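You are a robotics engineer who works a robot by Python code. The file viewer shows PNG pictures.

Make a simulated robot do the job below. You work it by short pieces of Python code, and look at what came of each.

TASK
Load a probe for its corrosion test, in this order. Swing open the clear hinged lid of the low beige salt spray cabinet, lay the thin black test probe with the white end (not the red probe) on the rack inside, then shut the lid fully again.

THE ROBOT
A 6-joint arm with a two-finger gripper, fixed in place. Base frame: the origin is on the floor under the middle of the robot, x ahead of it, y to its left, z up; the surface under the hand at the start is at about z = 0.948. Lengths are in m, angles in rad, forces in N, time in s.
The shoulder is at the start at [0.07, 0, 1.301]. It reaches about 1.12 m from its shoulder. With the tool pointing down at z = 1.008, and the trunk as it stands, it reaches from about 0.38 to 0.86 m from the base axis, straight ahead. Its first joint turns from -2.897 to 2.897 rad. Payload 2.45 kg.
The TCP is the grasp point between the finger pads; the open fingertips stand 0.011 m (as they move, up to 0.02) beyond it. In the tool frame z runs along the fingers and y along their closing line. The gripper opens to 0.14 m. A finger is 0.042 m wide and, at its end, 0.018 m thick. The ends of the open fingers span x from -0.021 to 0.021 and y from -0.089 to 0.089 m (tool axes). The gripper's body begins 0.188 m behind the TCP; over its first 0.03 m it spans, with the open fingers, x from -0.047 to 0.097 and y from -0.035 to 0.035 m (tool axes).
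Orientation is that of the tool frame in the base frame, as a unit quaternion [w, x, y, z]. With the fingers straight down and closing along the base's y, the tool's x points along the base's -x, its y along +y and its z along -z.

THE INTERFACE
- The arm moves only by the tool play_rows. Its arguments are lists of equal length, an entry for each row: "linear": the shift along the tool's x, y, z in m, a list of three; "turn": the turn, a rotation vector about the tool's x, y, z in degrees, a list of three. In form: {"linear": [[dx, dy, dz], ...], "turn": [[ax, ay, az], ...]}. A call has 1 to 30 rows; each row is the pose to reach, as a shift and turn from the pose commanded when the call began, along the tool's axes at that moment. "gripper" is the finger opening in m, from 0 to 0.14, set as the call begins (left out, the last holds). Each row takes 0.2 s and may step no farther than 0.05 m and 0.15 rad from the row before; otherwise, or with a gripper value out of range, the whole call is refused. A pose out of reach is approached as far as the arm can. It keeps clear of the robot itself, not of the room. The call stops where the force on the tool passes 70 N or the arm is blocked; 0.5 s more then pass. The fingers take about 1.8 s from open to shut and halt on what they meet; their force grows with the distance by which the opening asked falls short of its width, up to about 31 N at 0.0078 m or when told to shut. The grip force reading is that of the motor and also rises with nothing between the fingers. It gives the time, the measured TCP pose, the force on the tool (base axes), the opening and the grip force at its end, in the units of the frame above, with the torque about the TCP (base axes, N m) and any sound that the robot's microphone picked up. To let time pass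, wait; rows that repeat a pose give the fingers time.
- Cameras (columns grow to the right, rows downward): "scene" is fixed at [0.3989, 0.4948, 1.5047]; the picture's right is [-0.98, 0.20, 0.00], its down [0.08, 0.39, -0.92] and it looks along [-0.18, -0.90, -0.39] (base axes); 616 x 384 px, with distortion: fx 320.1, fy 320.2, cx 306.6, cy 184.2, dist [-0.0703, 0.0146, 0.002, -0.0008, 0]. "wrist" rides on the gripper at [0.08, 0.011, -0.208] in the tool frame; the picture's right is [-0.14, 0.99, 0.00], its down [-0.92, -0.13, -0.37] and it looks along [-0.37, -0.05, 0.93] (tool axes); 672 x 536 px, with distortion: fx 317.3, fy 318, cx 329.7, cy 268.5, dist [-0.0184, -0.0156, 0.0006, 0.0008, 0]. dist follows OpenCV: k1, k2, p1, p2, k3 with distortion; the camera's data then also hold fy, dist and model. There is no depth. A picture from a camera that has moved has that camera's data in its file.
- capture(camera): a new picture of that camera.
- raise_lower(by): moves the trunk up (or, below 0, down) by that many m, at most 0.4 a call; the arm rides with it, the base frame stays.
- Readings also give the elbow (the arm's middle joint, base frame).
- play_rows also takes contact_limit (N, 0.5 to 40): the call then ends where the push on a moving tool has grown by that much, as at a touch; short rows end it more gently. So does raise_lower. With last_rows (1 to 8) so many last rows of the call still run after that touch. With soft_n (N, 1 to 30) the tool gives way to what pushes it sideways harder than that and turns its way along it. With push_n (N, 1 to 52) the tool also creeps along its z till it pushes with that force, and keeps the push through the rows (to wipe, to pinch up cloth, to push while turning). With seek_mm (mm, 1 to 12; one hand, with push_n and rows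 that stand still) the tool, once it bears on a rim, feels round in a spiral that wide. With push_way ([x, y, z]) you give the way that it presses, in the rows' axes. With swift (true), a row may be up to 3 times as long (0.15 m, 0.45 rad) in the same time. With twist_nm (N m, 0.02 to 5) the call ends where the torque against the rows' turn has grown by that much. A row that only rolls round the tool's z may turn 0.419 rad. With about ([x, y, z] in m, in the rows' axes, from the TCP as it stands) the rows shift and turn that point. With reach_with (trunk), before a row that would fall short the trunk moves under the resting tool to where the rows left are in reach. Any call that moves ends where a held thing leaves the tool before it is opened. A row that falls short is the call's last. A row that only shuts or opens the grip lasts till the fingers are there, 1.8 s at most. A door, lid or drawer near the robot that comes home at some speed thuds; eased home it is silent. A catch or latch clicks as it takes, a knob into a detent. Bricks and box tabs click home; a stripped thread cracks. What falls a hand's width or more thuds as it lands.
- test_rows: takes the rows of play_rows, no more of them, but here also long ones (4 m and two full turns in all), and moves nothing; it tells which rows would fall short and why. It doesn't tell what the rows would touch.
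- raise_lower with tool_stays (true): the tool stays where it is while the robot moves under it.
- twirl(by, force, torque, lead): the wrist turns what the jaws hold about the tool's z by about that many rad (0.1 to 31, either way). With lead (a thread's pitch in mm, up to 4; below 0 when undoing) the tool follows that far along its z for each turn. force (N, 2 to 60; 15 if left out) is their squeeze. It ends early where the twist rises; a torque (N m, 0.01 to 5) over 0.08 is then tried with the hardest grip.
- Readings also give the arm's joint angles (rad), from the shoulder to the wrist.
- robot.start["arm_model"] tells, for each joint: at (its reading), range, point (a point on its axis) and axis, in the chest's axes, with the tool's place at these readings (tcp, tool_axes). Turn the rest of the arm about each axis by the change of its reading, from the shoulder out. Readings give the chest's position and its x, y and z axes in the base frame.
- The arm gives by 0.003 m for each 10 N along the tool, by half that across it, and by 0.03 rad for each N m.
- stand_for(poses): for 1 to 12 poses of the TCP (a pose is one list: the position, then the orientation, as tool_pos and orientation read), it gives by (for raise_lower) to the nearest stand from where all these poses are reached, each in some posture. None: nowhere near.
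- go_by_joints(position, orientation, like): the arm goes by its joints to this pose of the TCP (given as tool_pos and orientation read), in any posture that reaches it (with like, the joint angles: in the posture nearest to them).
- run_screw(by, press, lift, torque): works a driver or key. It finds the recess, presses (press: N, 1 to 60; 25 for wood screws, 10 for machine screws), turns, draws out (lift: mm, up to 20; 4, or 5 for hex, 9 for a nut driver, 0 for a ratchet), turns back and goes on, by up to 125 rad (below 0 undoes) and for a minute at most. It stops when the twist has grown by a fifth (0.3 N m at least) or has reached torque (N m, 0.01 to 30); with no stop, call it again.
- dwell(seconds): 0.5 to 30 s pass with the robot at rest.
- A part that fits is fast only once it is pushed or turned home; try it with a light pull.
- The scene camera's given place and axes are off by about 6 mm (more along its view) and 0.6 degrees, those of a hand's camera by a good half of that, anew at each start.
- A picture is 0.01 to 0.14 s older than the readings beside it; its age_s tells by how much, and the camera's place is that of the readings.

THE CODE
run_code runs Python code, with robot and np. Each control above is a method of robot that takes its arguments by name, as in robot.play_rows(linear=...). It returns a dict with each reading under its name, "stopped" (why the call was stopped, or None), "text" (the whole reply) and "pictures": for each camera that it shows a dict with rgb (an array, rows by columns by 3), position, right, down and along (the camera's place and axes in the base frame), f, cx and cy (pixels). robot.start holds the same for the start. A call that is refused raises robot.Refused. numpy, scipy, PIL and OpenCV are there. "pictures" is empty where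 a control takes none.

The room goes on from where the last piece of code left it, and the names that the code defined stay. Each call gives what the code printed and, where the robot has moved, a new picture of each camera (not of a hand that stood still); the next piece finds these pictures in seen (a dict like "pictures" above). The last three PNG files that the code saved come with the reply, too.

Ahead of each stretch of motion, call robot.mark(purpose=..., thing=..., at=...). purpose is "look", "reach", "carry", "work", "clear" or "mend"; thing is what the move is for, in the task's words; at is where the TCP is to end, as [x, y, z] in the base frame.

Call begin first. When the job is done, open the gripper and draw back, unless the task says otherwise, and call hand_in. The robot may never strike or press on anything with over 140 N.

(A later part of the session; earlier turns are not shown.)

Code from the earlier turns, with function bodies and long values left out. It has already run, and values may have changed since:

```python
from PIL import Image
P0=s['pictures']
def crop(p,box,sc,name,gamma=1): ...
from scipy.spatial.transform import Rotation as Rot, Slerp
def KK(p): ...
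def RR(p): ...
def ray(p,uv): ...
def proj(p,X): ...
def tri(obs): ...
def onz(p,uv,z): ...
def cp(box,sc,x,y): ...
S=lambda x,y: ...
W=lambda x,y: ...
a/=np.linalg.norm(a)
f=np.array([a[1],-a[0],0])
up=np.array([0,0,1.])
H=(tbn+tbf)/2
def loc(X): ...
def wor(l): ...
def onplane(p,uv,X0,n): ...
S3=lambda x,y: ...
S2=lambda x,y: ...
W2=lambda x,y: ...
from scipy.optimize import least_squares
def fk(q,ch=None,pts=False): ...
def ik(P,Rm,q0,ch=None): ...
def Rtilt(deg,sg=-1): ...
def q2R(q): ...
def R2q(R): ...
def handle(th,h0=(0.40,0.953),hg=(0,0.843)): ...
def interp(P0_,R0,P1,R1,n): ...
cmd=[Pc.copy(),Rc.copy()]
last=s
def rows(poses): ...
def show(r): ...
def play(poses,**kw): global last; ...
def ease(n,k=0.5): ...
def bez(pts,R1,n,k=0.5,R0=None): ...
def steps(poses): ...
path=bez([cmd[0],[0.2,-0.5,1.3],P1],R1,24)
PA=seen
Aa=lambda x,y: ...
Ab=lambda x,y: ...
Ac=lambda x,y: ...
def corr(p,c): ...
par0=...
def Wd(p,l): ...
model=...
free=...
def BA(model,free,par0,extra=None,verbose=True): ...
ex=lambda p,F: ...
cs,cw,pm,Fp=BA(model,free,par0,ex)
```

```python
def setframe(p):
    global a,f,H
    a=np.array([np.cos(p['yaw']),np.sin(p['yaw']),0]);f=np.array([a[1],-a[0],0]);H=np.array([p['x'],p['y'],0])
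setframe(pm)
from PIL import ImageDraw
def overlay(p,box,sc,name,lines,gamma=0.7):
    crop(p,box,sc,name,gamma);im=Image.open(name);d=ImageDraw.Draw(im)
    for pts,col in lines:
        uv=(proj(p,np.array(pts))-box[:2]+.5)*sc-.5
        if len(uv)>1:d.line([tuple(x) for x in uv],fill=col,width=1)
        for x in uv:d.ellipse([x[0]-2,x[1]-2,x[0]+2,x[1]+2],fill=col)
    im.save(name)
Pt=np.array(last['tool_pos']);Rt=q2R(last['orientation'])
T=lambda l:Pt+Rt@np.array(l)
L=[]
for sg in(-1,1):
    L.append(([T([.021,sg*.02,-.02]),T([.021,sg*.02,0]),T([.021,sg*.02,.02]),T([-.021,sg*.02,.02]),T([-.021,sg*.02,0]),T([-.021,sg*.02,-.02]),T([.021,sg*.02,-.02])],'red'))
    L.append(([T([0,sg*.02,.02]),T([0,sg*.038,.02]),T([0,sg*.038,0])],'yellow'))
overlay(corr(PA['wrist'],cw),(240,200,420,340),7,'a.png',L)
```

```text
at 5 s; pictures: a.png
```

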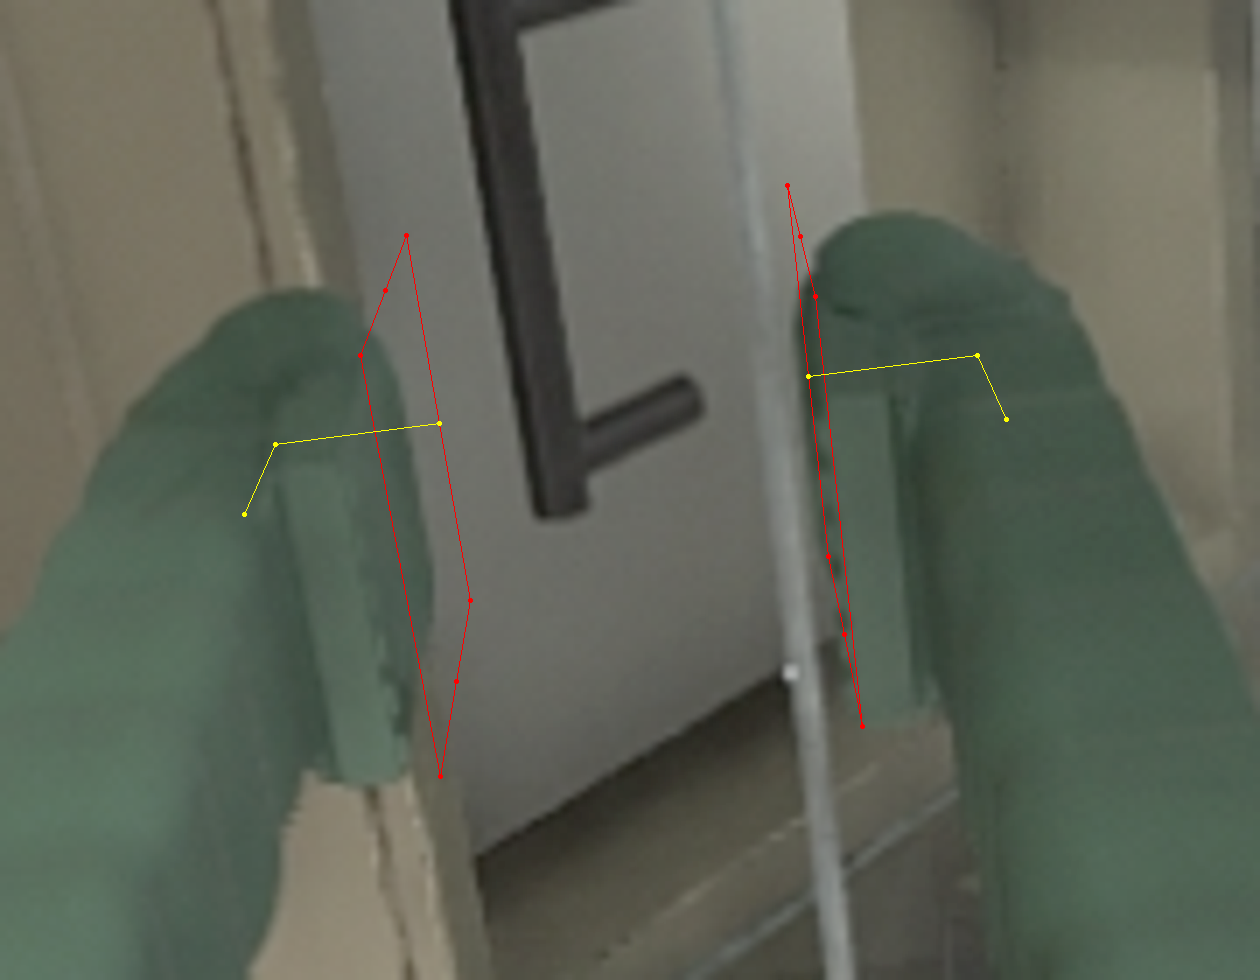

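```python
Ad=lambda x,y:(PA['wrist'],cp((240,200),7,x,y))
PtA,RtA=Pt.copy(),Rt.copy()
TA=lambda l:PtA+RtA@np.array(l)
model2=model+[(lambda p:TA([p['px'],-p['py'],p['pz']]),[Ad(305,464)]),(lambda p:TA([p['px'],p['py'],p['pz']]),[Ad(860,394)]),
(lambda p:TA([-p['px'],-p['py'],p['pz']]),[Ad(370,786)]),(lambda p:TA([-p['px'],p['py'],p['pz']]),[Ad(888,712)])]
par1=dict(pm,px=.015,py=.025,pz=-.015)
cs,cw,pm,Fp=BA(model2,free,par1,ex)
print(Wd(pm,[0,pm['d']+pm['ho'],pm['hz']]),Wd(par1,[0,par1['d']+par1['ho'],par1['hz']]))
```

```text
[ 0.0013  0.0047  0.0089  0.0071  0.0017 -0.0077] [ 0.0034  0.      0.0015  0.0055 -0.0023 -0.0078]
{'x': (0.2703, 0.001), 'y': (-0.7219, 0.0023), 'yaw': (-2.3537, 0.0028), 'hw': (0.2352, 0.0012), 'd': (0.3581, 0.0016), 'zb': (0.8487, 0.0021), 'zt': (0.972, 0.0019), 'hs': (0.0349, 0.0004), 'ho': (0.0327, 0.0006), 'hz': (0.955, 0.0019), 'hl': (0.0427, 0.0005), 'rw': (0.1983, 0.0016), 'rf': (0.137, 0.0031), 'rz': (0.8041, 0.0036), 'zf': (0.7685, 0.003), 'iw': (0.2125, 0.0012), 'i0': (0.0238, 0.0017), 'px': (0.0152, 0.0003), 'py': (0.0234, 0.0005), 'pz': (-0.031, 0.0038)}
{'fun': array([ 0.2242, -0.6769,  0.9272]), 'white': array([ 0.564 , -0.3365,  0.9615]), 'rwhite': array([ 0.5868, -0.1498,  0.9601]), 'tc': array([ 0.409 , -0.2598,  0.9492]), 'tc2': array([ 0.7195, -0.565 ,  0.9495]), 'bend': array([ 0.6067, -0.4202,  0.9565])}
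[-0.4  0.1  0.3  0.5 -0.4 -0.1 -0.2  0.1  1.   0.2 -0.3 -0.2  0.4  0.4
 -0.5 -0.2 -0.2 -0.3  1.1  0.  -0.9 -0.5 -1.1 -0.3 -1.6  0.5 -0.2  0.
 -0.2  0.3  0.8 -0.2 -1.2 -0.8  0.7 -0.1  0.3 -0.1  0.3  0.2  0.1  0.3
 -0.1  0.3  0.  -0.3 -0.1 -0.  -0.3 -0.1  0.1 -0.2 -0.1  0.  -0.1 -0.3
 -0.   0.8 -0.1 -0.6  1.6  0.2 -0.4 -3.1  0.1 -1.   0.1 -0.  -0.3  0.1
 -0.1 -0.9  0.5  0.9  0.1  0.   0.8  0.2  0.4  0.7  0.2  0.   0.   0.1
  0.2  0.   0.   0.2 -0.   0.2 -0.1 -0.  -0.4  0.3 -0.2 -0.3  0.8  0.1
  0.1  0.5  0.2  0.6  0.7  0.5  0.1 -0.5  0.7  0.   0.2  0.7 -0.3 -1.
  0.3  0.4]
[-0.0068 -0.4463  0.955 ] [-0.0068 -0.4463  0.9535]
at 5 s; pictures: none, as the robot has not moved
```

```python
setframe(pm)
h0=(pm['d']+pm['ho'],pm['hz']);hg=(0,0.848)
Rg=Rtilt(48);Pg=handle(0,h0,hg)-0.003*Rg[:,2]
path=bez([cmd[0],Pg-0.06*Rg[:,2],Pg-0.04*Rg[:,2],Pg],Rg,9,0.8)
print(steps(path))
robot.mark(purpose="reach",thing="handle of the clear hinged lid",at=Pg.tolist())
r=play(path,gripper=0.028)
```

```text
(np.float64(0.016575817878374532), 0.008236407529729773)
t 7.5 stop None P [-0.0057 -0.4462  0.9583] loc [-0.0008  0.3901  0.9583] F(a,f,z) [-0.4 -0.1  0.5] M [0.01 0.02 0.05] w 0.0279 g 0.1 q [2.293, 0.82, 0.0, 2.325, 1.635, 0.84, -1.574]
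   > joints allow a turn about the tool's z of: [4.538, -1.396]
   err [ 0.0026 -0.0015  0.0013] [-0.1117 -0.0657 -0.1103]
at 8 s; pictures: scene, wrist
```

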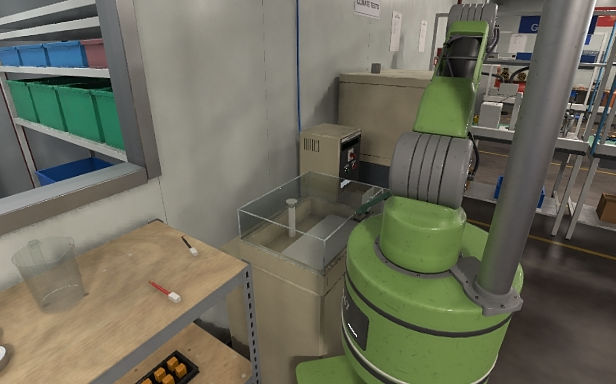

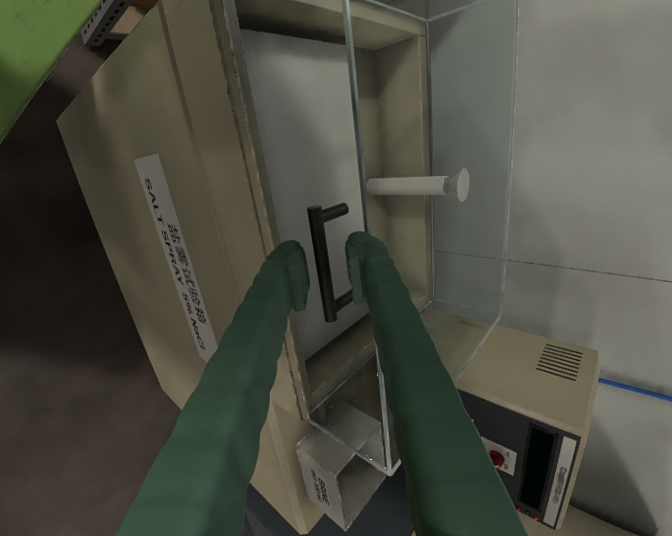

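```python
PB=seen
L=[([wor([-pm['hl'],h0[0],h0[1]]),wor([pm['hl'],h0[0],h0[1]])],'red')]+[([wor([sg*pm['hs'],h0[0],h0[1]]),wor([sg*pm['hs'],pm['d'],h0[1]])],'red') for sg in(-1,1)]
overlay(corr(PB['wrist'],cw),(250,180,410,340),7,'a.png',L)
```

```text
at 8 s; pictures: a.png
```

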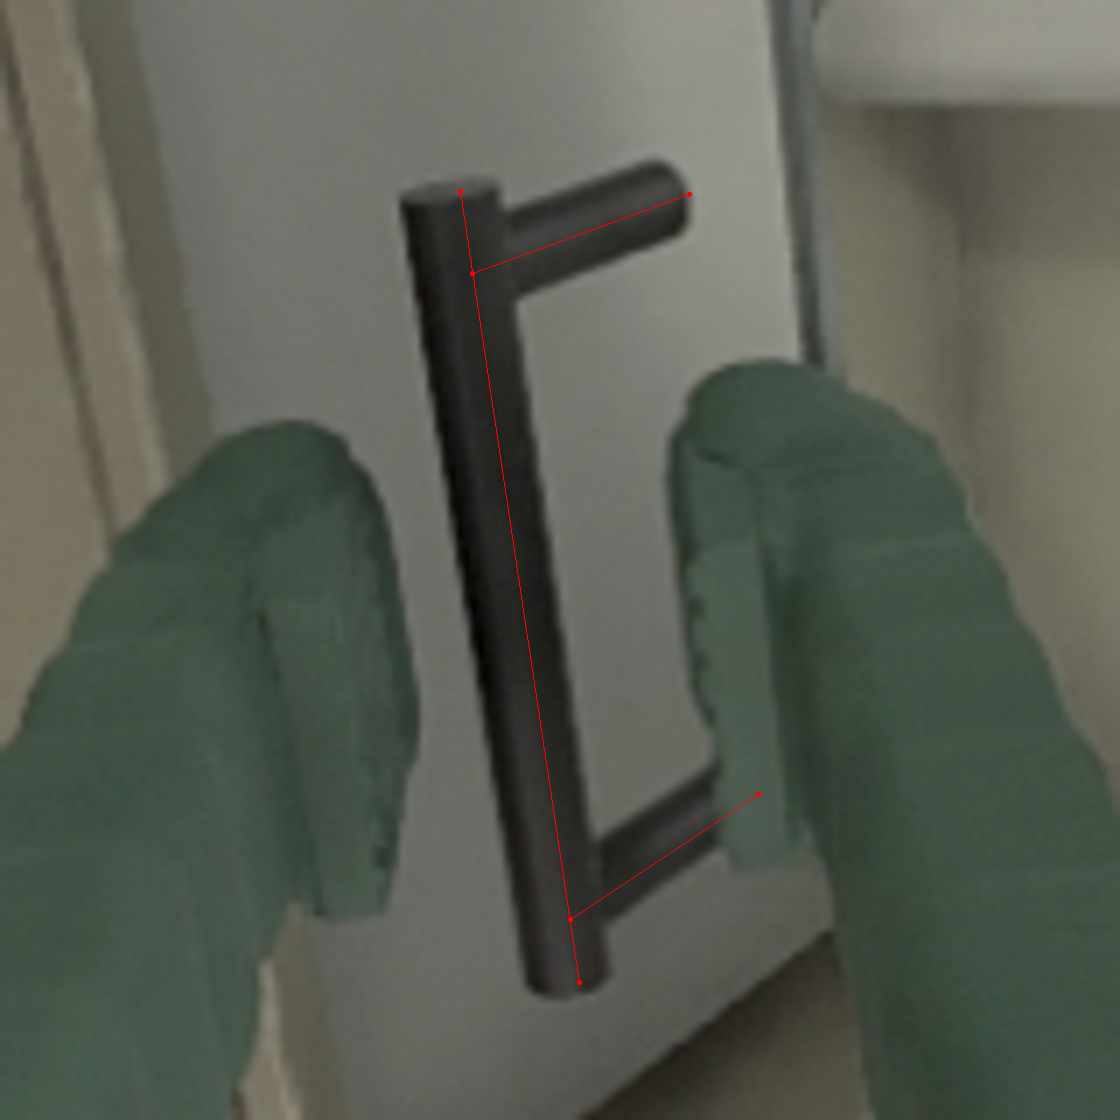

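```python
Ba=lambda x,y:(PB['wrist'],cp((250,180),7,x,y))
C=lambda o:(corr(o[0],cs if o[0]['f']>319 else cw),o[1])
for o in ([Aa(279,193),Ba(450,192)],[Aa(402,980),Ba(567,980)]):
    X,e=tri([C(k) for k in o]);print(loc(X),e,q2R(last['orientation']).T@(X-np.array(last['tool_pos'])))
Pg2=cmd[0]-0.0035*Rg[:,1]
r=play([(Pg2,Rg)]*4,gripper=0.0)
```

```text
[-0.0403  0.3809  0.9433] [array([-0.1,  0.2]), array([ 0.1, -0.3])] [ 0.0395 -0.0051  0.0168]
[0.0456 0.3871 0.9497] [array([-0.4,  0.2]), array([ 0.4, -0.3])] [-0.0464 -0.0044  0.0081]
t 8.4 stop None P [-0.0083 -0.4455  0.9561] loc [0.0006 0.3924 0.9561] F(a,f,z) [-0.5  0.1  1.4] M [0.04 0.   0.02] w 0.01 g 16.5 q [2.3, 0.826, 0.0, 2.323, 1.632, 0.841, -1.58]
   > mean force: [0.22, -0.09, 0.19]
   > joints allow a turn about the tool's z of: [4.538, -1.396]
   err [ 0.0017 -0.0025  0.0017] [-0.2336 -0.1669 -0.1847]
at 8 s; pictures: scene, wrist
```

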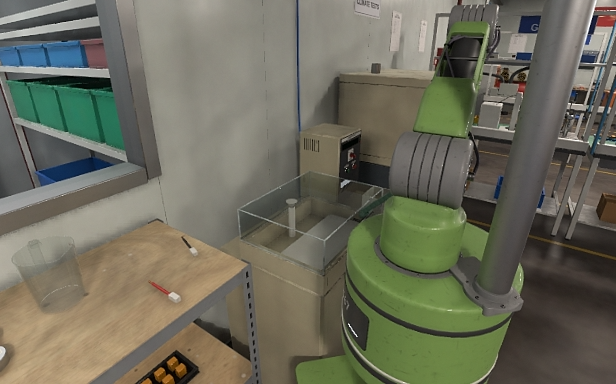

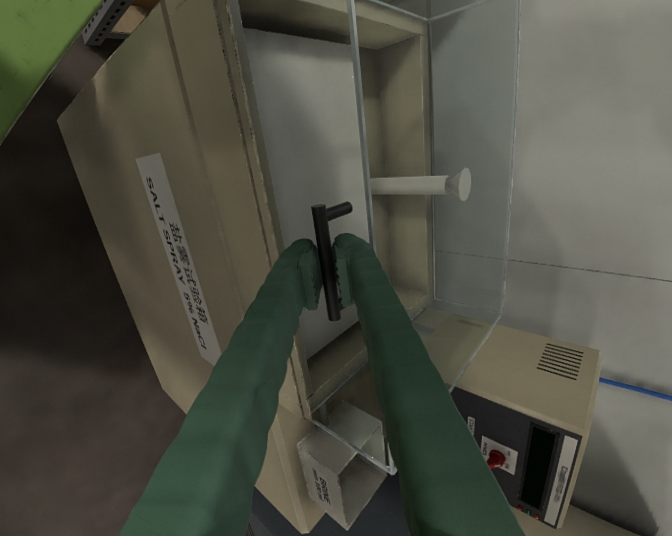

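```python
PC=seen
l0=loc(cmd[0]);print(l0)
def arc(th,hg_=None,l=None):
    hg_=hg if hg_ is None else hg_;l=l0 if l is None else l
    return (handle(th,(l[1],l[2]),hg_)+l[0]*a,Rtilt(48-0.18*th))
robot.mark(purpose="work",thing="clear hinged lid (swing open)",at=arc(95)[0].tolist())
path=[arc(15*u) for u in ease(8,0.6)]
print(steps(path))
r=play(path)
```

```text
[-0.      0.3954  0.9544]
(np.float64(0.017165613687501392), 0.007547185476397398)
t 10.5 stop None P [ 0.0205 -0.4731  1.0538] loc [-0.0002  0.3525  1.0538] F(a,f,z) [-1.  -3.3 -5.5] M [-0.16  0.01 -0.07] w 0.01 g 30.8 q [2.159, 0.522, 0.0, 2.365, 1.508, 0.768, -1.208]
   > joints allow a turn about the tool's z of: [4.189, -1.745]
   err [ 0.0014 -0.0011  0.0007] [ 0.3561  0.3449 -0.1089]
at 10 s; pictures: scene, wrist
```

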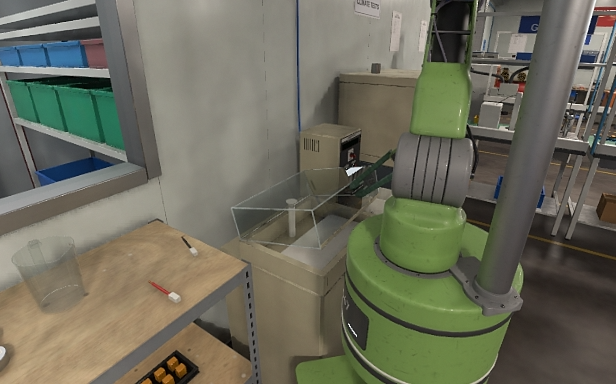

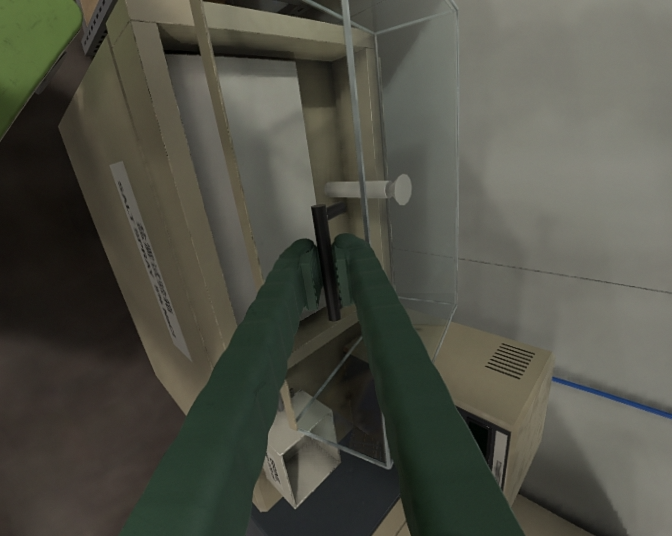

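```python
PD=seen
hg=(0,0.845)
def rt(r):
    l=loc(np.array(r['tool_pos']));d=np.array([l[1]-hg[0],l[2]-hg[1]]);R=np.linalg.norm(d);d/=R;F=np.array(r['contact_force']);F=np.array([F@f,F[2]])
    print('radius',round(R,4),'ang',round(np.degrees(np.arctan2(d[1],d[0])),1),'Frad',round(F@d,1),'Ftan',round(F@[-d[1],d[0]],1))
rt(last)
path=[arc(15+55*u) for u in ease(20,0.5)]
print(steps(path))
r=play(path);rt(r)
```

```text
radius 0.4097 ang 30.6 Frad -5.6 Ftan -3.1
(np.float64(0.024558464810223595), 0.01077762629722163)
t 15.0 stop None P [ 0.2473 -0.701   1.2532] loc [0.0014 0.031  1.2532] F(a,f,z) [  2.8   0.4 -16.5] M [0.11 0.71 0.18] w 0.0098 g 31.0 q [1.485, 0.442, 0.0, 1.613, 0.609, 0.695, 0.473]
   > joints allow a turn about the tool's z of: [2.443, -3.491]
   err [ 0.     -0.002  -0.0007] [ 0.5912  0.4214 -0.1413]
radius 0.4094 ang 85.7 Frad -16.4 Ftan -1.6
at 15 s; pictures: scene, wrist
```

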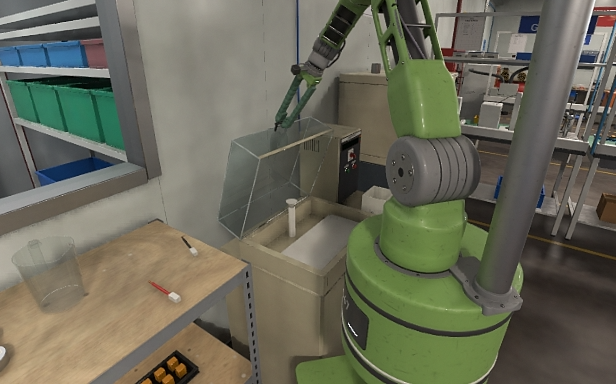

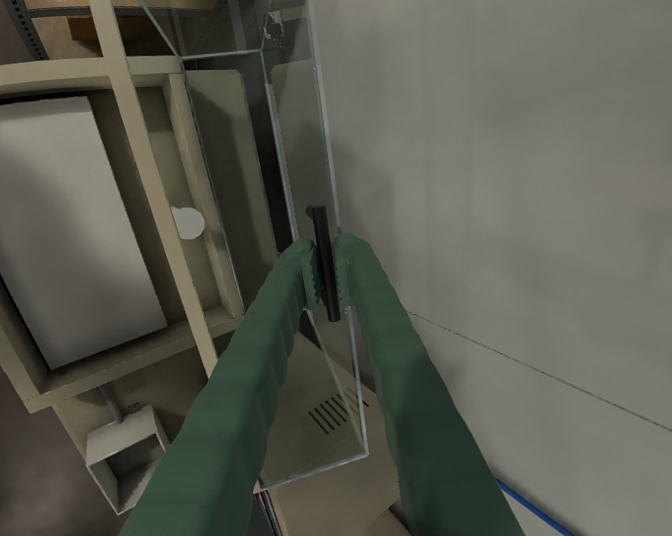

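```python
PE=seen
# vertical wall seam: intersect horizontal projections of the rays
A_=np.zeros((2,2));b_=np.zeros(2)
for o in [(PE['wrist'],(600,398)),(PA['wrist'],(600,262.5)),(PB['wrist'],(600,274)),(P0['wrist'],(40,126)),S(345,320)]:
    o_,d=ray(*C(o));d=d[:2]/np.linalg.norm(d[:2]);M=np.eye(2)-np.outer(d,d);A_+=M;b_+=M@o_[:2]
X=np.linalg.solve(A_,b_);print('wall',loc(np.r_[X,0]))
def lidlines(th,hg_):
    def Lp(x,y,z): return handle(th,(y,z),hg_)+x*a
    w,d,zb,zt=pm['hw'],pm['d'],pm['zb'],pm['zt']
    L=[([Lp(x,0,zb),Lp(x,d,zb),Lp(x,d,zt),Lp(x,0,zt),Lp(x,0,zb)],'red') for x in(-w,w)]
    L+=[([Lp(-w,y,z),Lp(w,y,z)],'red') for y in(0,d) for z in(zb,zt)]
    L+=[([Lp(-pm['hl'],*h0),Lp(pm['hl'],*h0)],'yellow')]
    return L
overlay(corr(PE['scene'],cs),(200,90,400,290),6,'a.png',lidlines(70,(0,0.842)))
overlay(corr(PE['wrist'],cw),(0,0,450,536),2.4,'b.png',lidlines(70,(0,0.842)))
```

```text
wall [ 0.2328 -0.2476  0.    ]
at 15 s; pictures: a.png, b.png
```

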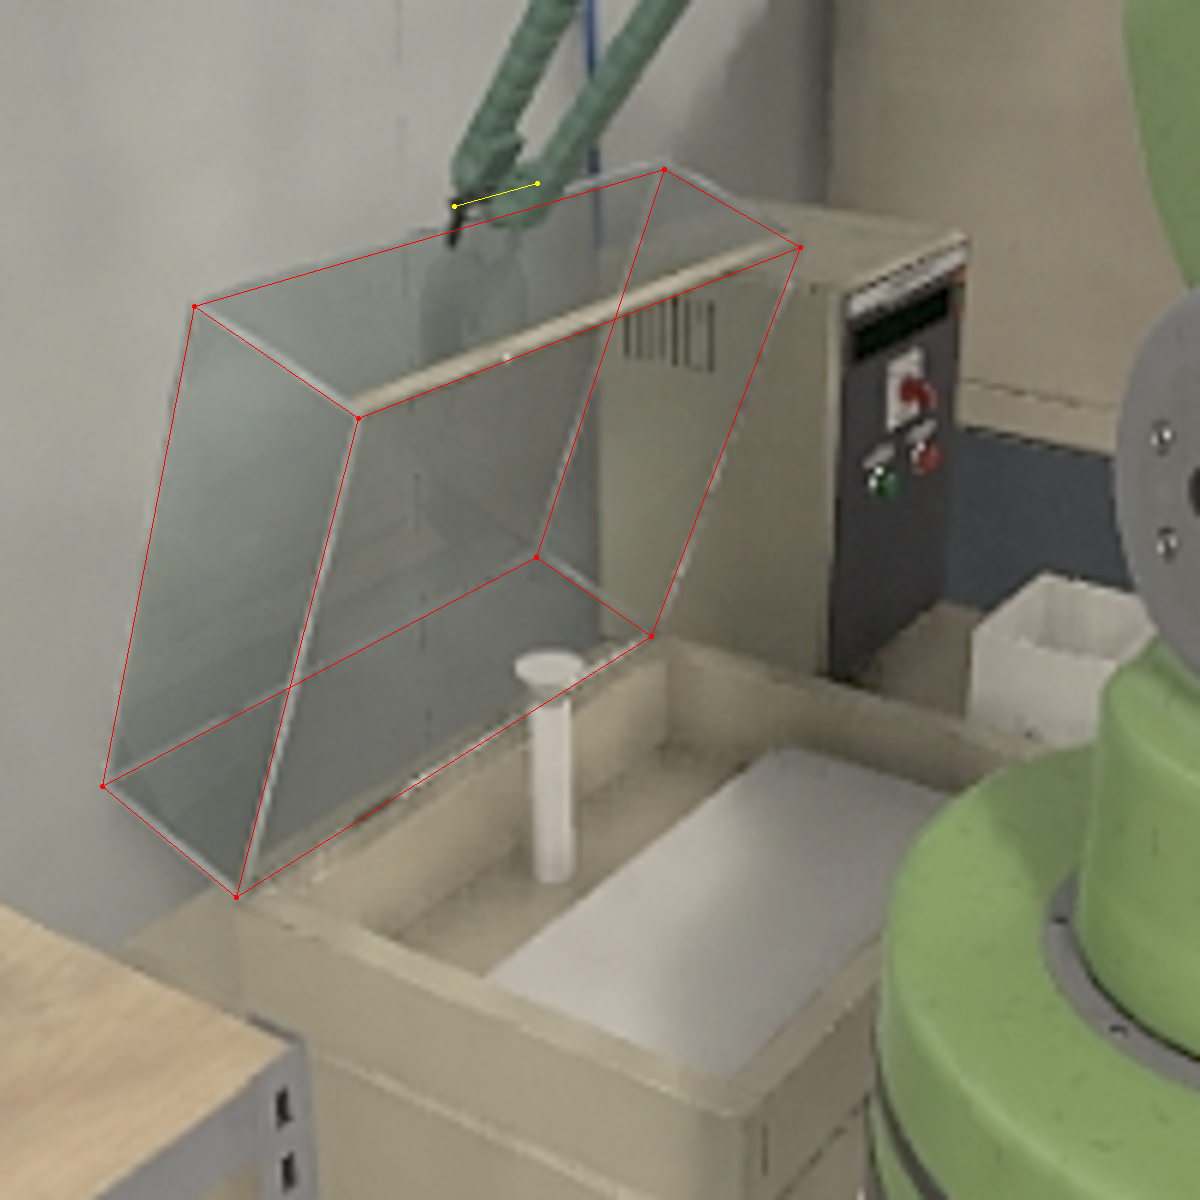

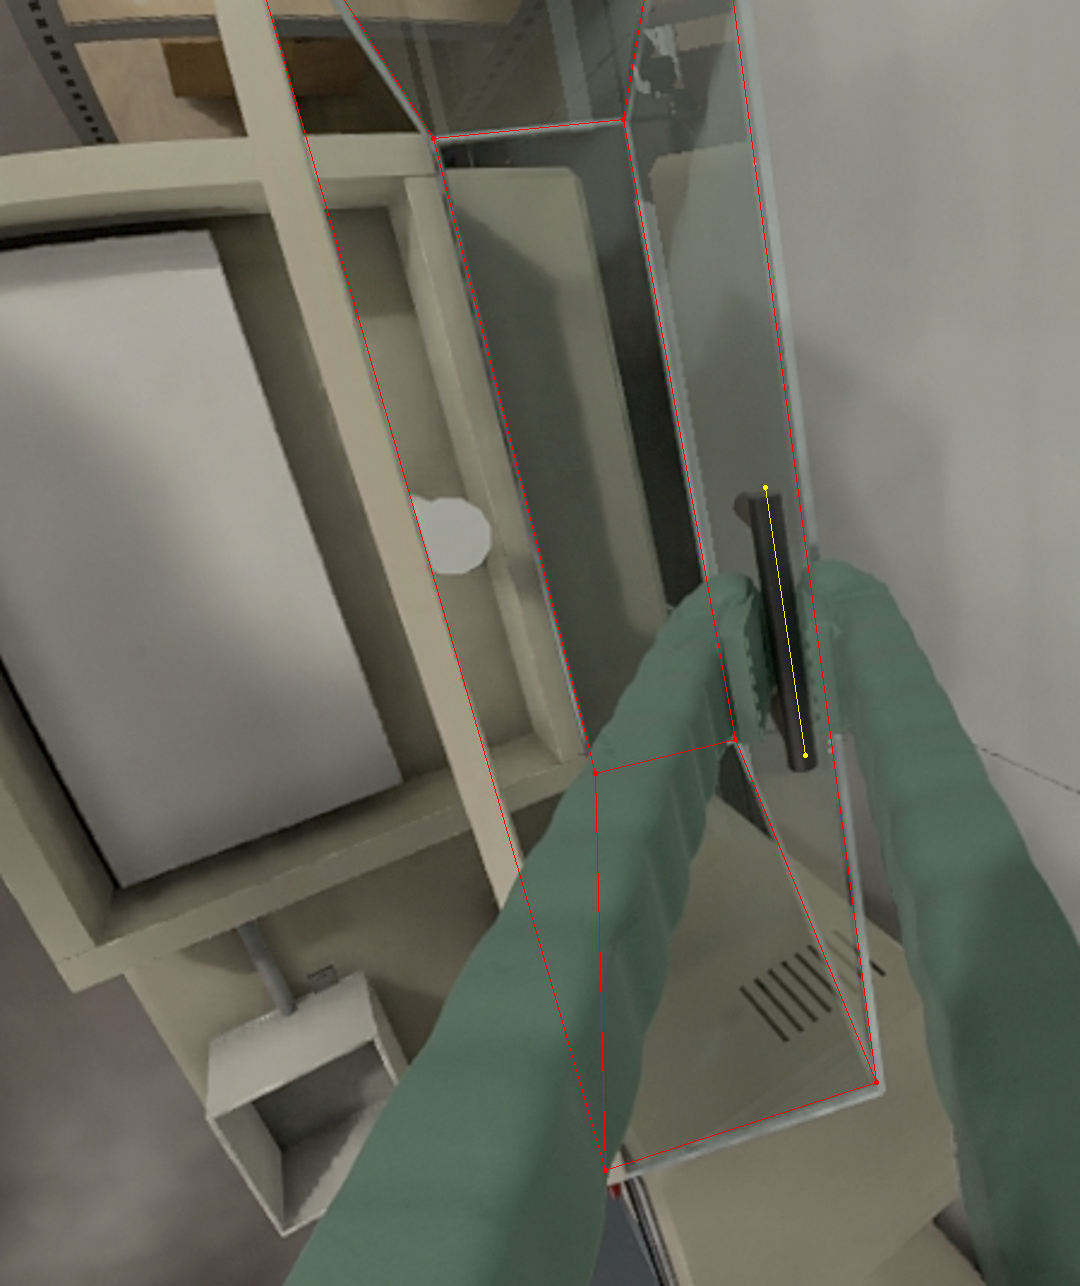

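```python
hg_old=hg;hg=(0,0.840)
path=[]
n=12
for i in range(1,n+1):
    th=70+25*i/n;w=min(1,i/4)
    path.append(arc(th,(0,0.845-0.005*w)))
print(steps(path),robot.test_rows(**rows(path))['text'])
r=play(path,contact_limit=7);rt(r)
```

```text
(np.float64(0.016257371317261956), 0.006544984694978933) every row is in reach
t 17.4 stop stopped in row 3: the force on the tool changed by as much as was asked; the commanded pose now lies on the row's line, as far along as the tool got P [ 0.2743 -0.7277  1.2532] loc [ 0.0013 -0.007   1.2532] F(a,f,z) [  4.   -0.8 -12.3] M [-0.    0.28  0.33] w 0.0098 g 30.8 q [1.443, 0.51, 0.0, 1.499, 0.553, 0.717, 0.565]
   > joints allow a turn about the tool's z of: [2.443, -3.491]
   > stopped in row 3: the force on the tool changed by as much as was asked; the commanded pose now lies on the row's line, as far along as the tool got
   err [-0.1012  0.0989  0.0293] [-2.4926 -2.3328 -0.1474]
radius 0.4133 ang 91.0 Frad -12.3 Ftan 1.0
at 17 s; pictures: scene, wrist
```

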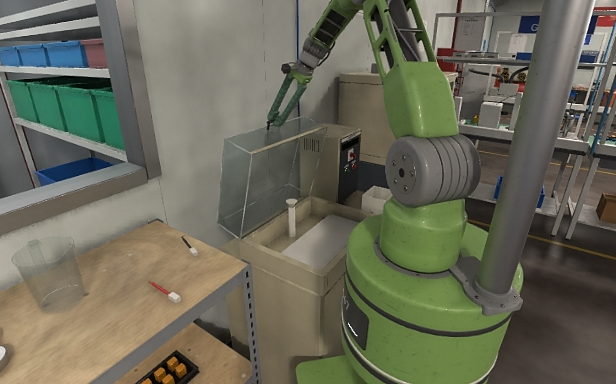

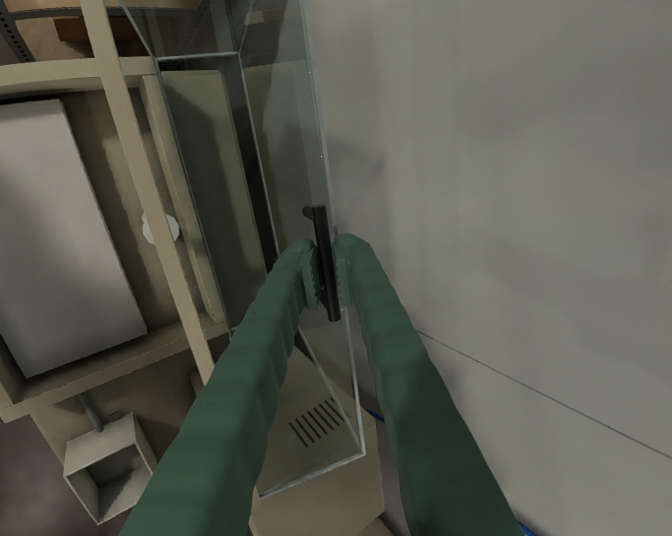

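```python
import re
def fixcmd(r,path,start):
    i=int(re.search(r'row (\d+)',r['stopped']).group(1));pp=[start]+path;A,B=pp[i-1],pp[i]
    d=B[0]-A[0];u=np.clip((np.array(r['tool_pos'])-A[0])@d/(d@d),0,1)
    cmd[:]=[A[0]+u*d,Slerp([0,1],Rot.from_matrix([A[1],B[1]]))(u).as_matrix()];return i-1+u
k=fixcmd(r,path,arc(70,(0,0.845)));th0=70+25*k/12;print(k,th0,loc(cmd[0]))
zc=0.845-0.005*k/4
start=tuple(cmd);n=10
path=[arc(th0+(94-th0)*i/n,(0,zc+(0.837-zc)*min(1,i/7))) for i in range(1,n+1)]
r=play(path,contact_limit=15);rt(r)
if r['stopped']: k=fixcmd(r,path,start);print(k,th0+(94-th0)*k/n)
```

```text
2.4436045011555017 75.09084271074063 [ 0.     -0.0069  1.2529]
t 23.8 stop stopped in row 10: the force on the tool changed by as much as was asked; the commanded pose now lies on the row's line, as far along as the tool got P [ 0.368  -0.8199  1.2297] loc [ 0.0005 -0.1384  1.2297] F(a,f,z) [  0.6   3.4 -11.3] M [0.03 0.36 0.29] w 0.0099 g 31.2 q [1.318, 0.866, 0.0, 0.901, 0.33, 0.927, 0.899]
   > joints allow a turn about the tool's z of: [2.094, -3.84]
   > stopped in row 10: the force on the tool changed by as much as was asked; the commanded pose now lies on the row's line, as far along as the tool got
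   err [-0.0048  0.004   0.0065] [ 0.2561  0.1794 -0.1343]
radius 0.4135 ang 109.6 Frad -11.8 Ftan 0.6
9.406557044081376 92.87784938043318
at 24 s; pictures: scene, wrist
```

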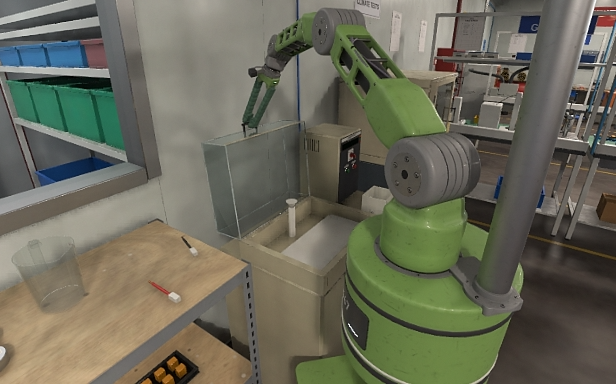

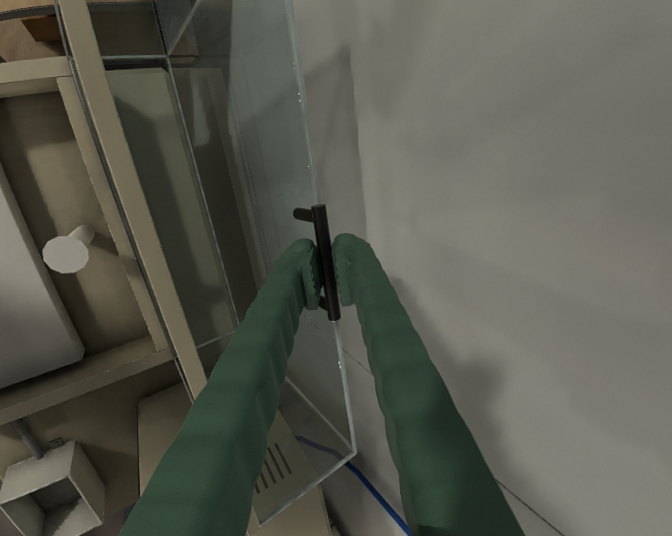

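```python
PF=seen;rF=last
robot.mark(purpose="clear",thing="clear hinged lid",at=(cmd[0]-0.08*cmd[1][:,2]).tolist())
r=play([tuple(cmd)],gripper=0.034);rt(r)
```

```text
t 25.3 stop None P [ 0.3685 -0.8193  1.231 ] loc [-0.0002 -0.1383  1.231 ] F(a,f,z) [ 0.4 -0.4  0.2] M [-0.03 -0.01  0.03] w 0.0337 g 0.2 q [1.318, 0.866, 0.0, 0.899, 0.328, 0.929, 0.901]
   > mean force: [-0.91, 0.45, -3.53]
   > joints allow a turn about the tool's z of: [2.094, -3.84]
   err [ 0.0011 -0.0007  0.0051] [ 0.3444  0.4527 -0.0609]
radius 0.4148 ang 109.5 Frad 0.3 Ftan 0.3
at 25 s; pictures: scene, wrist
```

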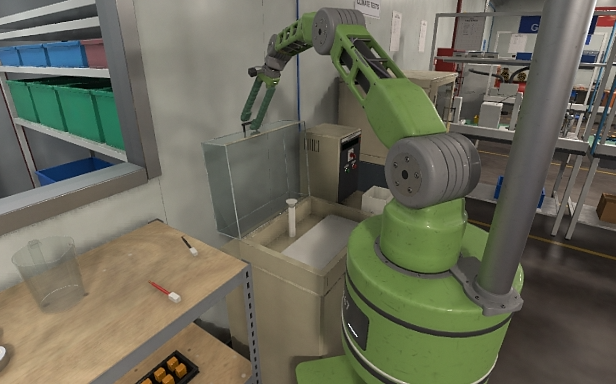

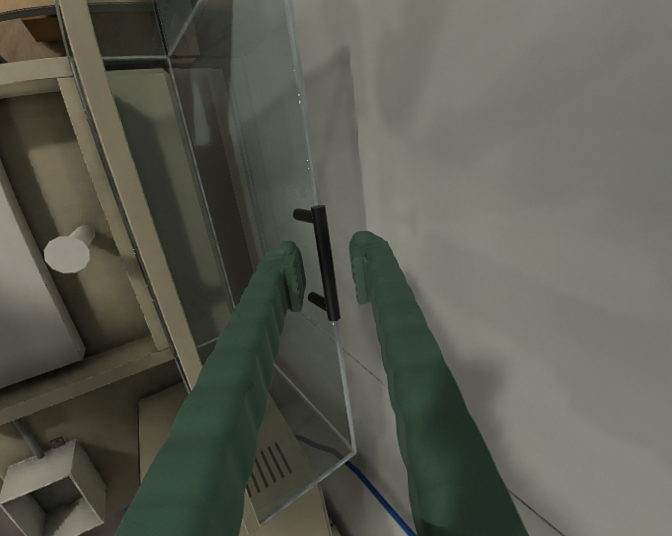

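```python
PG=seen;rG=last
cmd[:]=[np.array(last['tool_pos']),q2R(last['orientation'])]
Popen,Ropen=cmd[0].copy(),cmd[1].copy()
wh=Fp['white'];u=wh-Fp['bend'];u[2]=0;u/=np.linalg.norm(u)
def Rdown(x): x=np.array(x)/np.linalg.norm(x);z=-up;return np.array([x,np.cross(z,x),z]).T
Rp=Rdown(u);Pp=np.r_[wh[:2],1.03]
path=bez([cmd[0],cmd[0]-0.17*cmd[1][:,2],wor([-0.12,0.08,1.34]),np.r_[wh[:2],1.33],Pp],Rp,24,0.6)
print(steps(path))
for p,R in path: print(loc(p), Ropen.T@(p-Popen) if np.linalg.norm(p-Popen)<.08 else '')
t=robot.test_rows(**rows(path));print(t['text'])
ok=all(not(abs(loc(p)[0])<0.30 and loc(p)[1]<0.04 and p[2]<1.26) for p,R in path[3:])
print(ok)
if ok and 'every row' in t['text']:
    r0=None
    robot.mark(purpose="reach",thing="thin black test probe with the white end",at=[float(wh[0]),float(wh[1]),0.965])
    r=play(path)
```

```text
(np.float64(0.0439113214110329), 0.07300800629084316)
[-0.0006 -0.1314  1.2421] [ 0.0003 -0.0003 -0.0131]
[-0.0018 -0.1222  1.2552] [ 0.0015 -0.0015 -0.0291]
[-0.0046 -0.1108  1.2693] [ 0.0043 -0.0041 -0.047 ]
[-0.0098 -0.0974  1.2835] [ 0.0094 -0.0084 -0.066 ]
[-0.0179 -0.0824  1.2967] 
[-0.0298 -0.0661  1.3084] 
[-0.0461 -0.049   1.3178] 
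[-0.067  -0.0317  1.3247] 
[-0.0927 -0.0148  1.3287] 
[-0.1231  0.0011  1.3294] 
[-0.1575  0.0157  1.3268] 
[-0.1953  0.0284  1.3206] 
[-0.2351  0.039   1.3107] 
[-0.2757  0.0475  1.2971] 
[-0.3154  0.0539  1.2796] 
[-0.3529  0.0585  1.2584] 
[-0.3867  0.0614  1.2336] 
[-0.4157  0.063   1.2057] 
[-0.4392  0.0638  1.1753] 
[-0.4569  0.064   1.1435] 
[-0.469   0.0639  1.1115] 
[-0.4763  0.0638  1.0807] 
[-0.4796  0.0636  1.053 ] 
[-0.4804  0.0636  1.03  ] 
every row is in reach
True
t 30.5 stop None P [ 0.5646 -0.3377  1.0246] loc [-0.48    0.0623  1.0246] F(a,f,z) [ 0.2  0.8 -0.5] M [ 0.06 -0.01 -0.01] w 0.0337 g 0.1 q [0.597, 0.709, 0.0, 1.658, -0.009, 0.771, 0.515]
   > joints allow a turn about the tool's z of: [2.443, -3.491]
   err [ 0.0006 -0.0012 -0.0054] [-0.5106  0.0442 -0.3273]
at 30 s; pictures: scene, wrist
```

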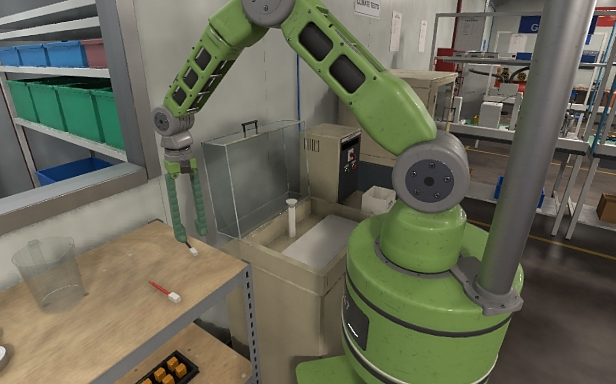

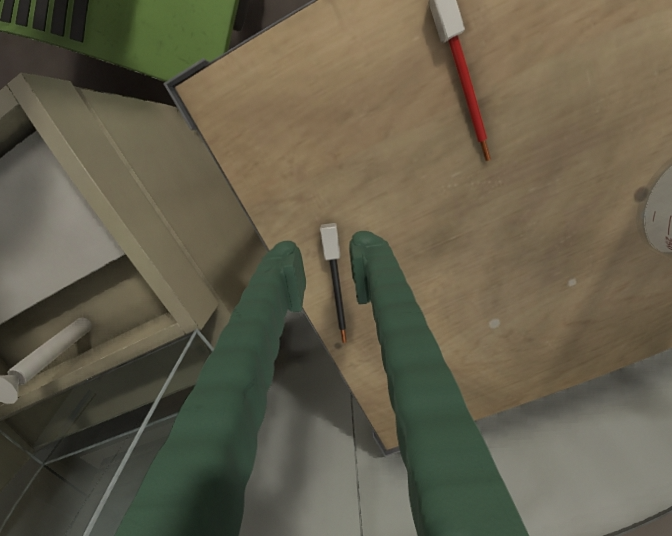

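```python
PH=seen
cmd[:]=[np.array(last['tool_pos']),q2R(last['orientation'])]
crop(PH['wrist'],(290,210,380,360),8,'a.png',0.8)
crop(PH['wrist'],(410,0,520,180),6,'b.png',0.8)
crop(P0['wrist'],(280,190,400,330),8,'c.png',0.8)
```

```text
at 30 s; pictures: a.png, b.png, c.png
```

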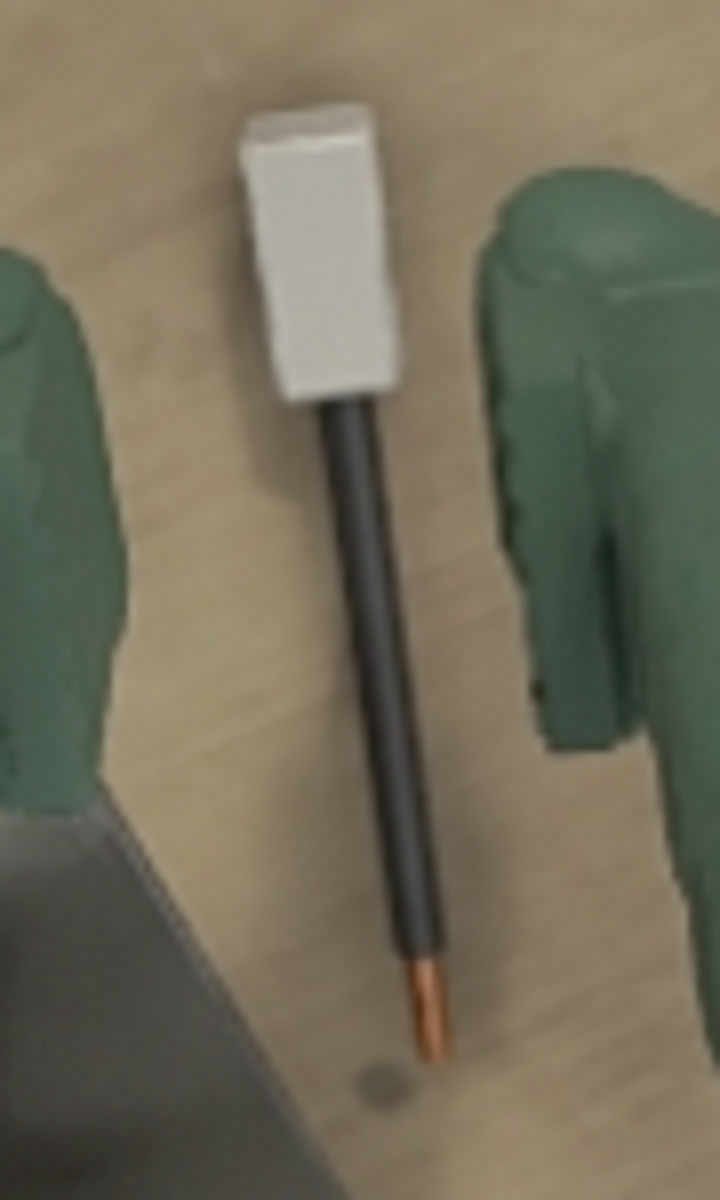

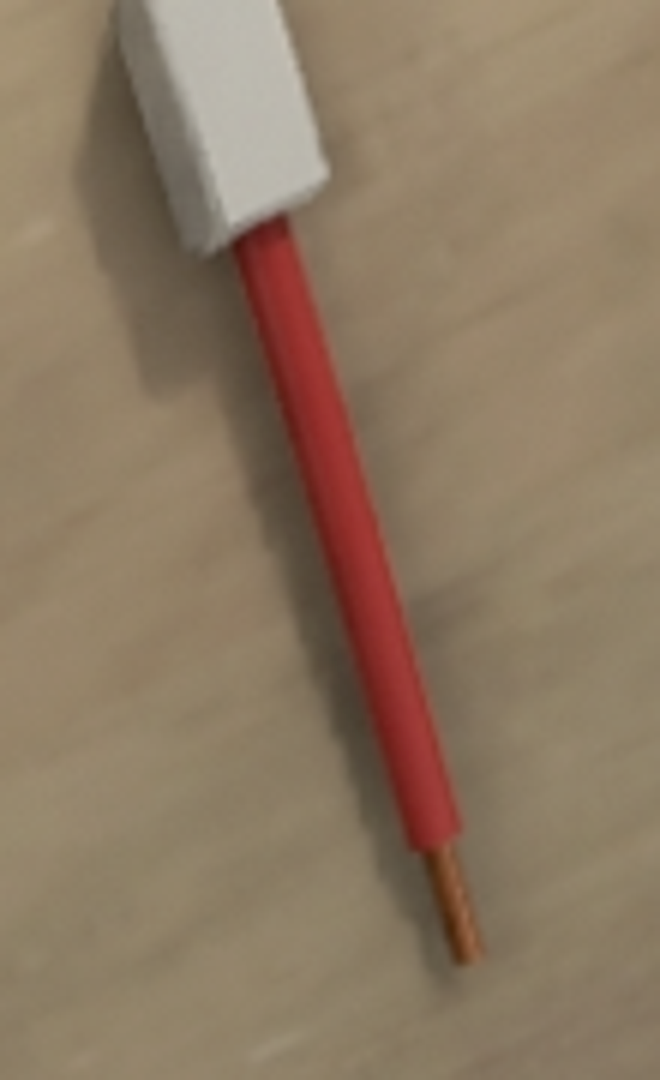

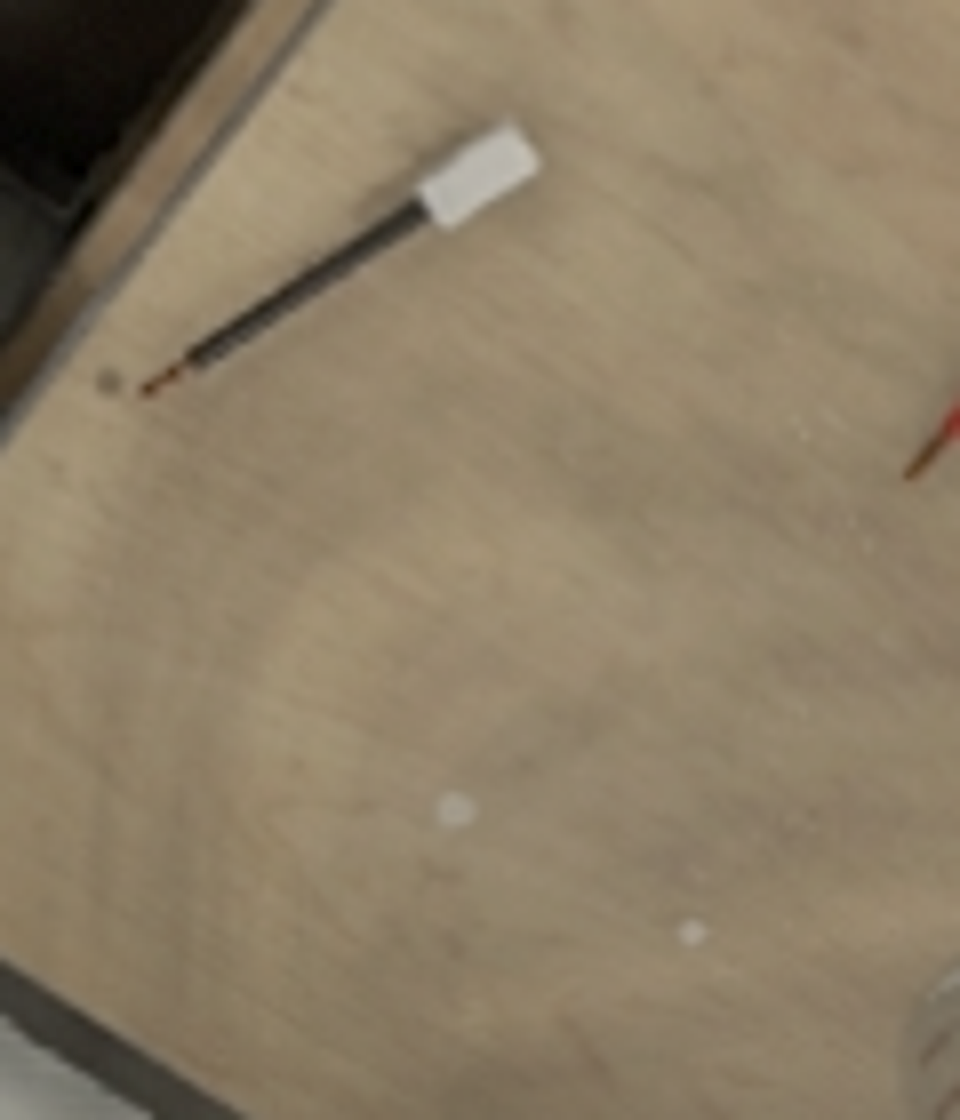

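```python
Ha=lambda x,y:(PH['wrist'],cp((290,210),8,x,y));Hb=lambda x,y:(PH['wrist'],cp((410,0),6,x,y));W3=lambda x,y:(P0['wrist'],cp((280,190),8,x,y))
Eb=lambda x,y:(PE['wrist'],cp((0,0),2.4,x,y));Es=lambda x,y:(PE['scene'],cp((200,90),6,x,y))
free2=dict(free)
free2['white']=free['white']+[Ha(323,272)]
free2['bend']=free['bend']+[Ha(421,953)]
free2['tip']=[W3(143,395),Ha(437,1062)]
free2['spot']=[W3(109,381),Ha(384,1086)]
free2['s2']=[W3(456,809),(PH['wrist'],(494,323.3))]
free2['s3']=[W3(693,932),(PH['wrist'],(571.7,282.5))]
free2['rtip']=[W3(907,478),Hb(471,962)]
free2['tc']=free['tc']+[(PH['wrist'],(175,87))]
free2['r1']=[Ab(638,343),Eb(209,230),(PH['wrist'],(125,254))]
free2['r2']=[Eb(402,783),Es(780,750),(PF['wrist'],(84,358))]
cs2,cw2,pm2,F2=BA(model2,free2,pm,ex)
for c in (cw,cw2):
    pic=corr(PH['wrist'],c)
    cor=np.array([onz(pic,Ha(*x)[1],F2['white'][2]) for x in [(243,152),(372,137),(402,388),(281,404)]]);print(cor,cor.mean(0),np.linalg.norm(cor-np.roll(cor,1,0),axis=1))
print(loc(F2['r1']),loc(F2['r2']),loc(F2['fun']),loc(onz(corr(PE['wrist'],cw2),Eb(120,887)[1],F2['r1'][2])))
```

```text
[ 0.0002  0.0036  0.0125  0.0045  0.0019 -0.0059] [ 0.0037 -0.0019  0.0042  0.0033 -0.004  -0.0081]
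{'x': (0.2706, 0.0007), 'y': (-0.7228, 0.0011), 'yaw': (-2.3549, 0.0017), 'hw': (0.2349, 0.0005), 'd': (0.3572, 0.0009), 'zb': (0.8463, 0.0016), 'zt': (0.9695, 0.0015), 'hs': (0.0349, 0.0003), 'ho': (0.0325, 0.0005), 'hz': (0.9527, 0.0015), 'hl': (0.0427, 0.0004), 'rw': (0.198, 0.0012), 'rf': (0.1362, 0.003), 'rz': (0.801, 0.0031), 'zf': (0.7656, 0.0023), 'iw': (0.212, 0.0008), 'i0': (0.0234, 0.0017), 'px': (0.0153, 0.0003), 'py': (0.0235, 0.0003), 'pz': (-0.0271, 0.0017)}
{'fun': array([ 0.2248, -0.6777,  0.9247]), 'white': array([ 0.5651, -0.3389,  0.9609]), 'rwhite': array([ 0.5871, -0.1514,  0.9597]), 'tc': array([ 0.4098, -0.2616,  0.9484]), 'tc2': array([ 0.7192, -0.5653,  0.9492]), 'bend': array([ 0.6064, -0.4206,  0.9555]), 'tip': array([ 0.6139, -0.4359,  0.9541]), 'spot': array([ 0.6102, -0.4453,  0.9484]), 's2': array([ 0.7488, -0.3663,  0.9522]), 's3': array([ 0.7973, -0.3019,  0.9523]), 'rtip': array([ 0.6605, -0.2321,  0.9633]), 'r1': array([ 0.3137, -0.4904,  0.8139]), 'r2': array([ 0.0324, -0.7748,  0.7887])}
[-0.4  0.3  0.   0.5 -0.2 -0.4 -0.1  0.2  0.9  0.1 -0.2 -0.4  0.5  0.3
 -0.6 -0.3 -0.2 -0.3  1.  -0.  -0.9 -0.4 -1.3 -0.2 -1.6  0.5 -0.3  0.2
 -0.2  0.1  0.5 -0.4 -1.3 -1.1  0.6 -0.2  0.2 -0.   0.3  0.   0.   0.4
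 -0.2  0.2  0.  -0.3 -0.1 -0.  -0.2 -0.1  0.1 -0.2 -0.1  0.  -0.2 -0.3
 -0.   0.8 -0.1 -0.7  1.8  0.2 -0.4 -3.1  0.1 -1.2  0.1 -0.  -0.2  0.1
 -0.1 -1.   0.5  0.9  0.1  0.   0.7  0.2  0.4  0.6 -0.  -0.3 -0.7  0.7
 -0.1 -0.4  0.3  0.   0.1  0.3 -0.1  0.1 -0.4  0.1  0.  -0.1 -0.4  0.2
 -0.2 -0.3  0.9  0.2  0.2  0.3  0.   0.1  0.   0.4 -0.2 -0.1  0.   0.3
 -0.1 -0.1  0.1  0.1 -0.   0.  -0.1 -0.1  0.  -0.   0.   0.  -0.   0.
  6.9  0.1 -0.6  0.8  0.8 -0.5  0.9 -0.   0.1  0.7 -0.5  0.1  0.   0.4
  1.   0.3  0.1 -0.4  0.7 -0.4  0.6  0.4 -0.5 -1.   0.1  0.3]
[[ 0.5532 -0.3303  0.9609]
 [ 0.5659 -0.3241  0.9609]
 [ 0.5787 -0.3502  0.9609]
 [ 0.5665 -0.3565  0.9609]] [ 0.5661 -0.3403  0.9609] [0.0294 0.0141 0.0291 0.0138]
[[ 0.5528 -0.3293  0.9609]
 [ 0.5654 -0.3232  0.9609]
 [ 0.5781 -0.3491  0.9609]
 [ 0.566  -0.3553  0.9609]] [ 0.5656 -0.3392  0.9609] [0.0291 0.014  0.0288 0.0136]
[-0.1948  0.1325  0.8139] [0.2053 0.1313 0.7887] [0.0007 0.0634 0.9247] [0.1923 0.3174 0.8139]
at 30 s; pictures: none, as the robot has not moved
```

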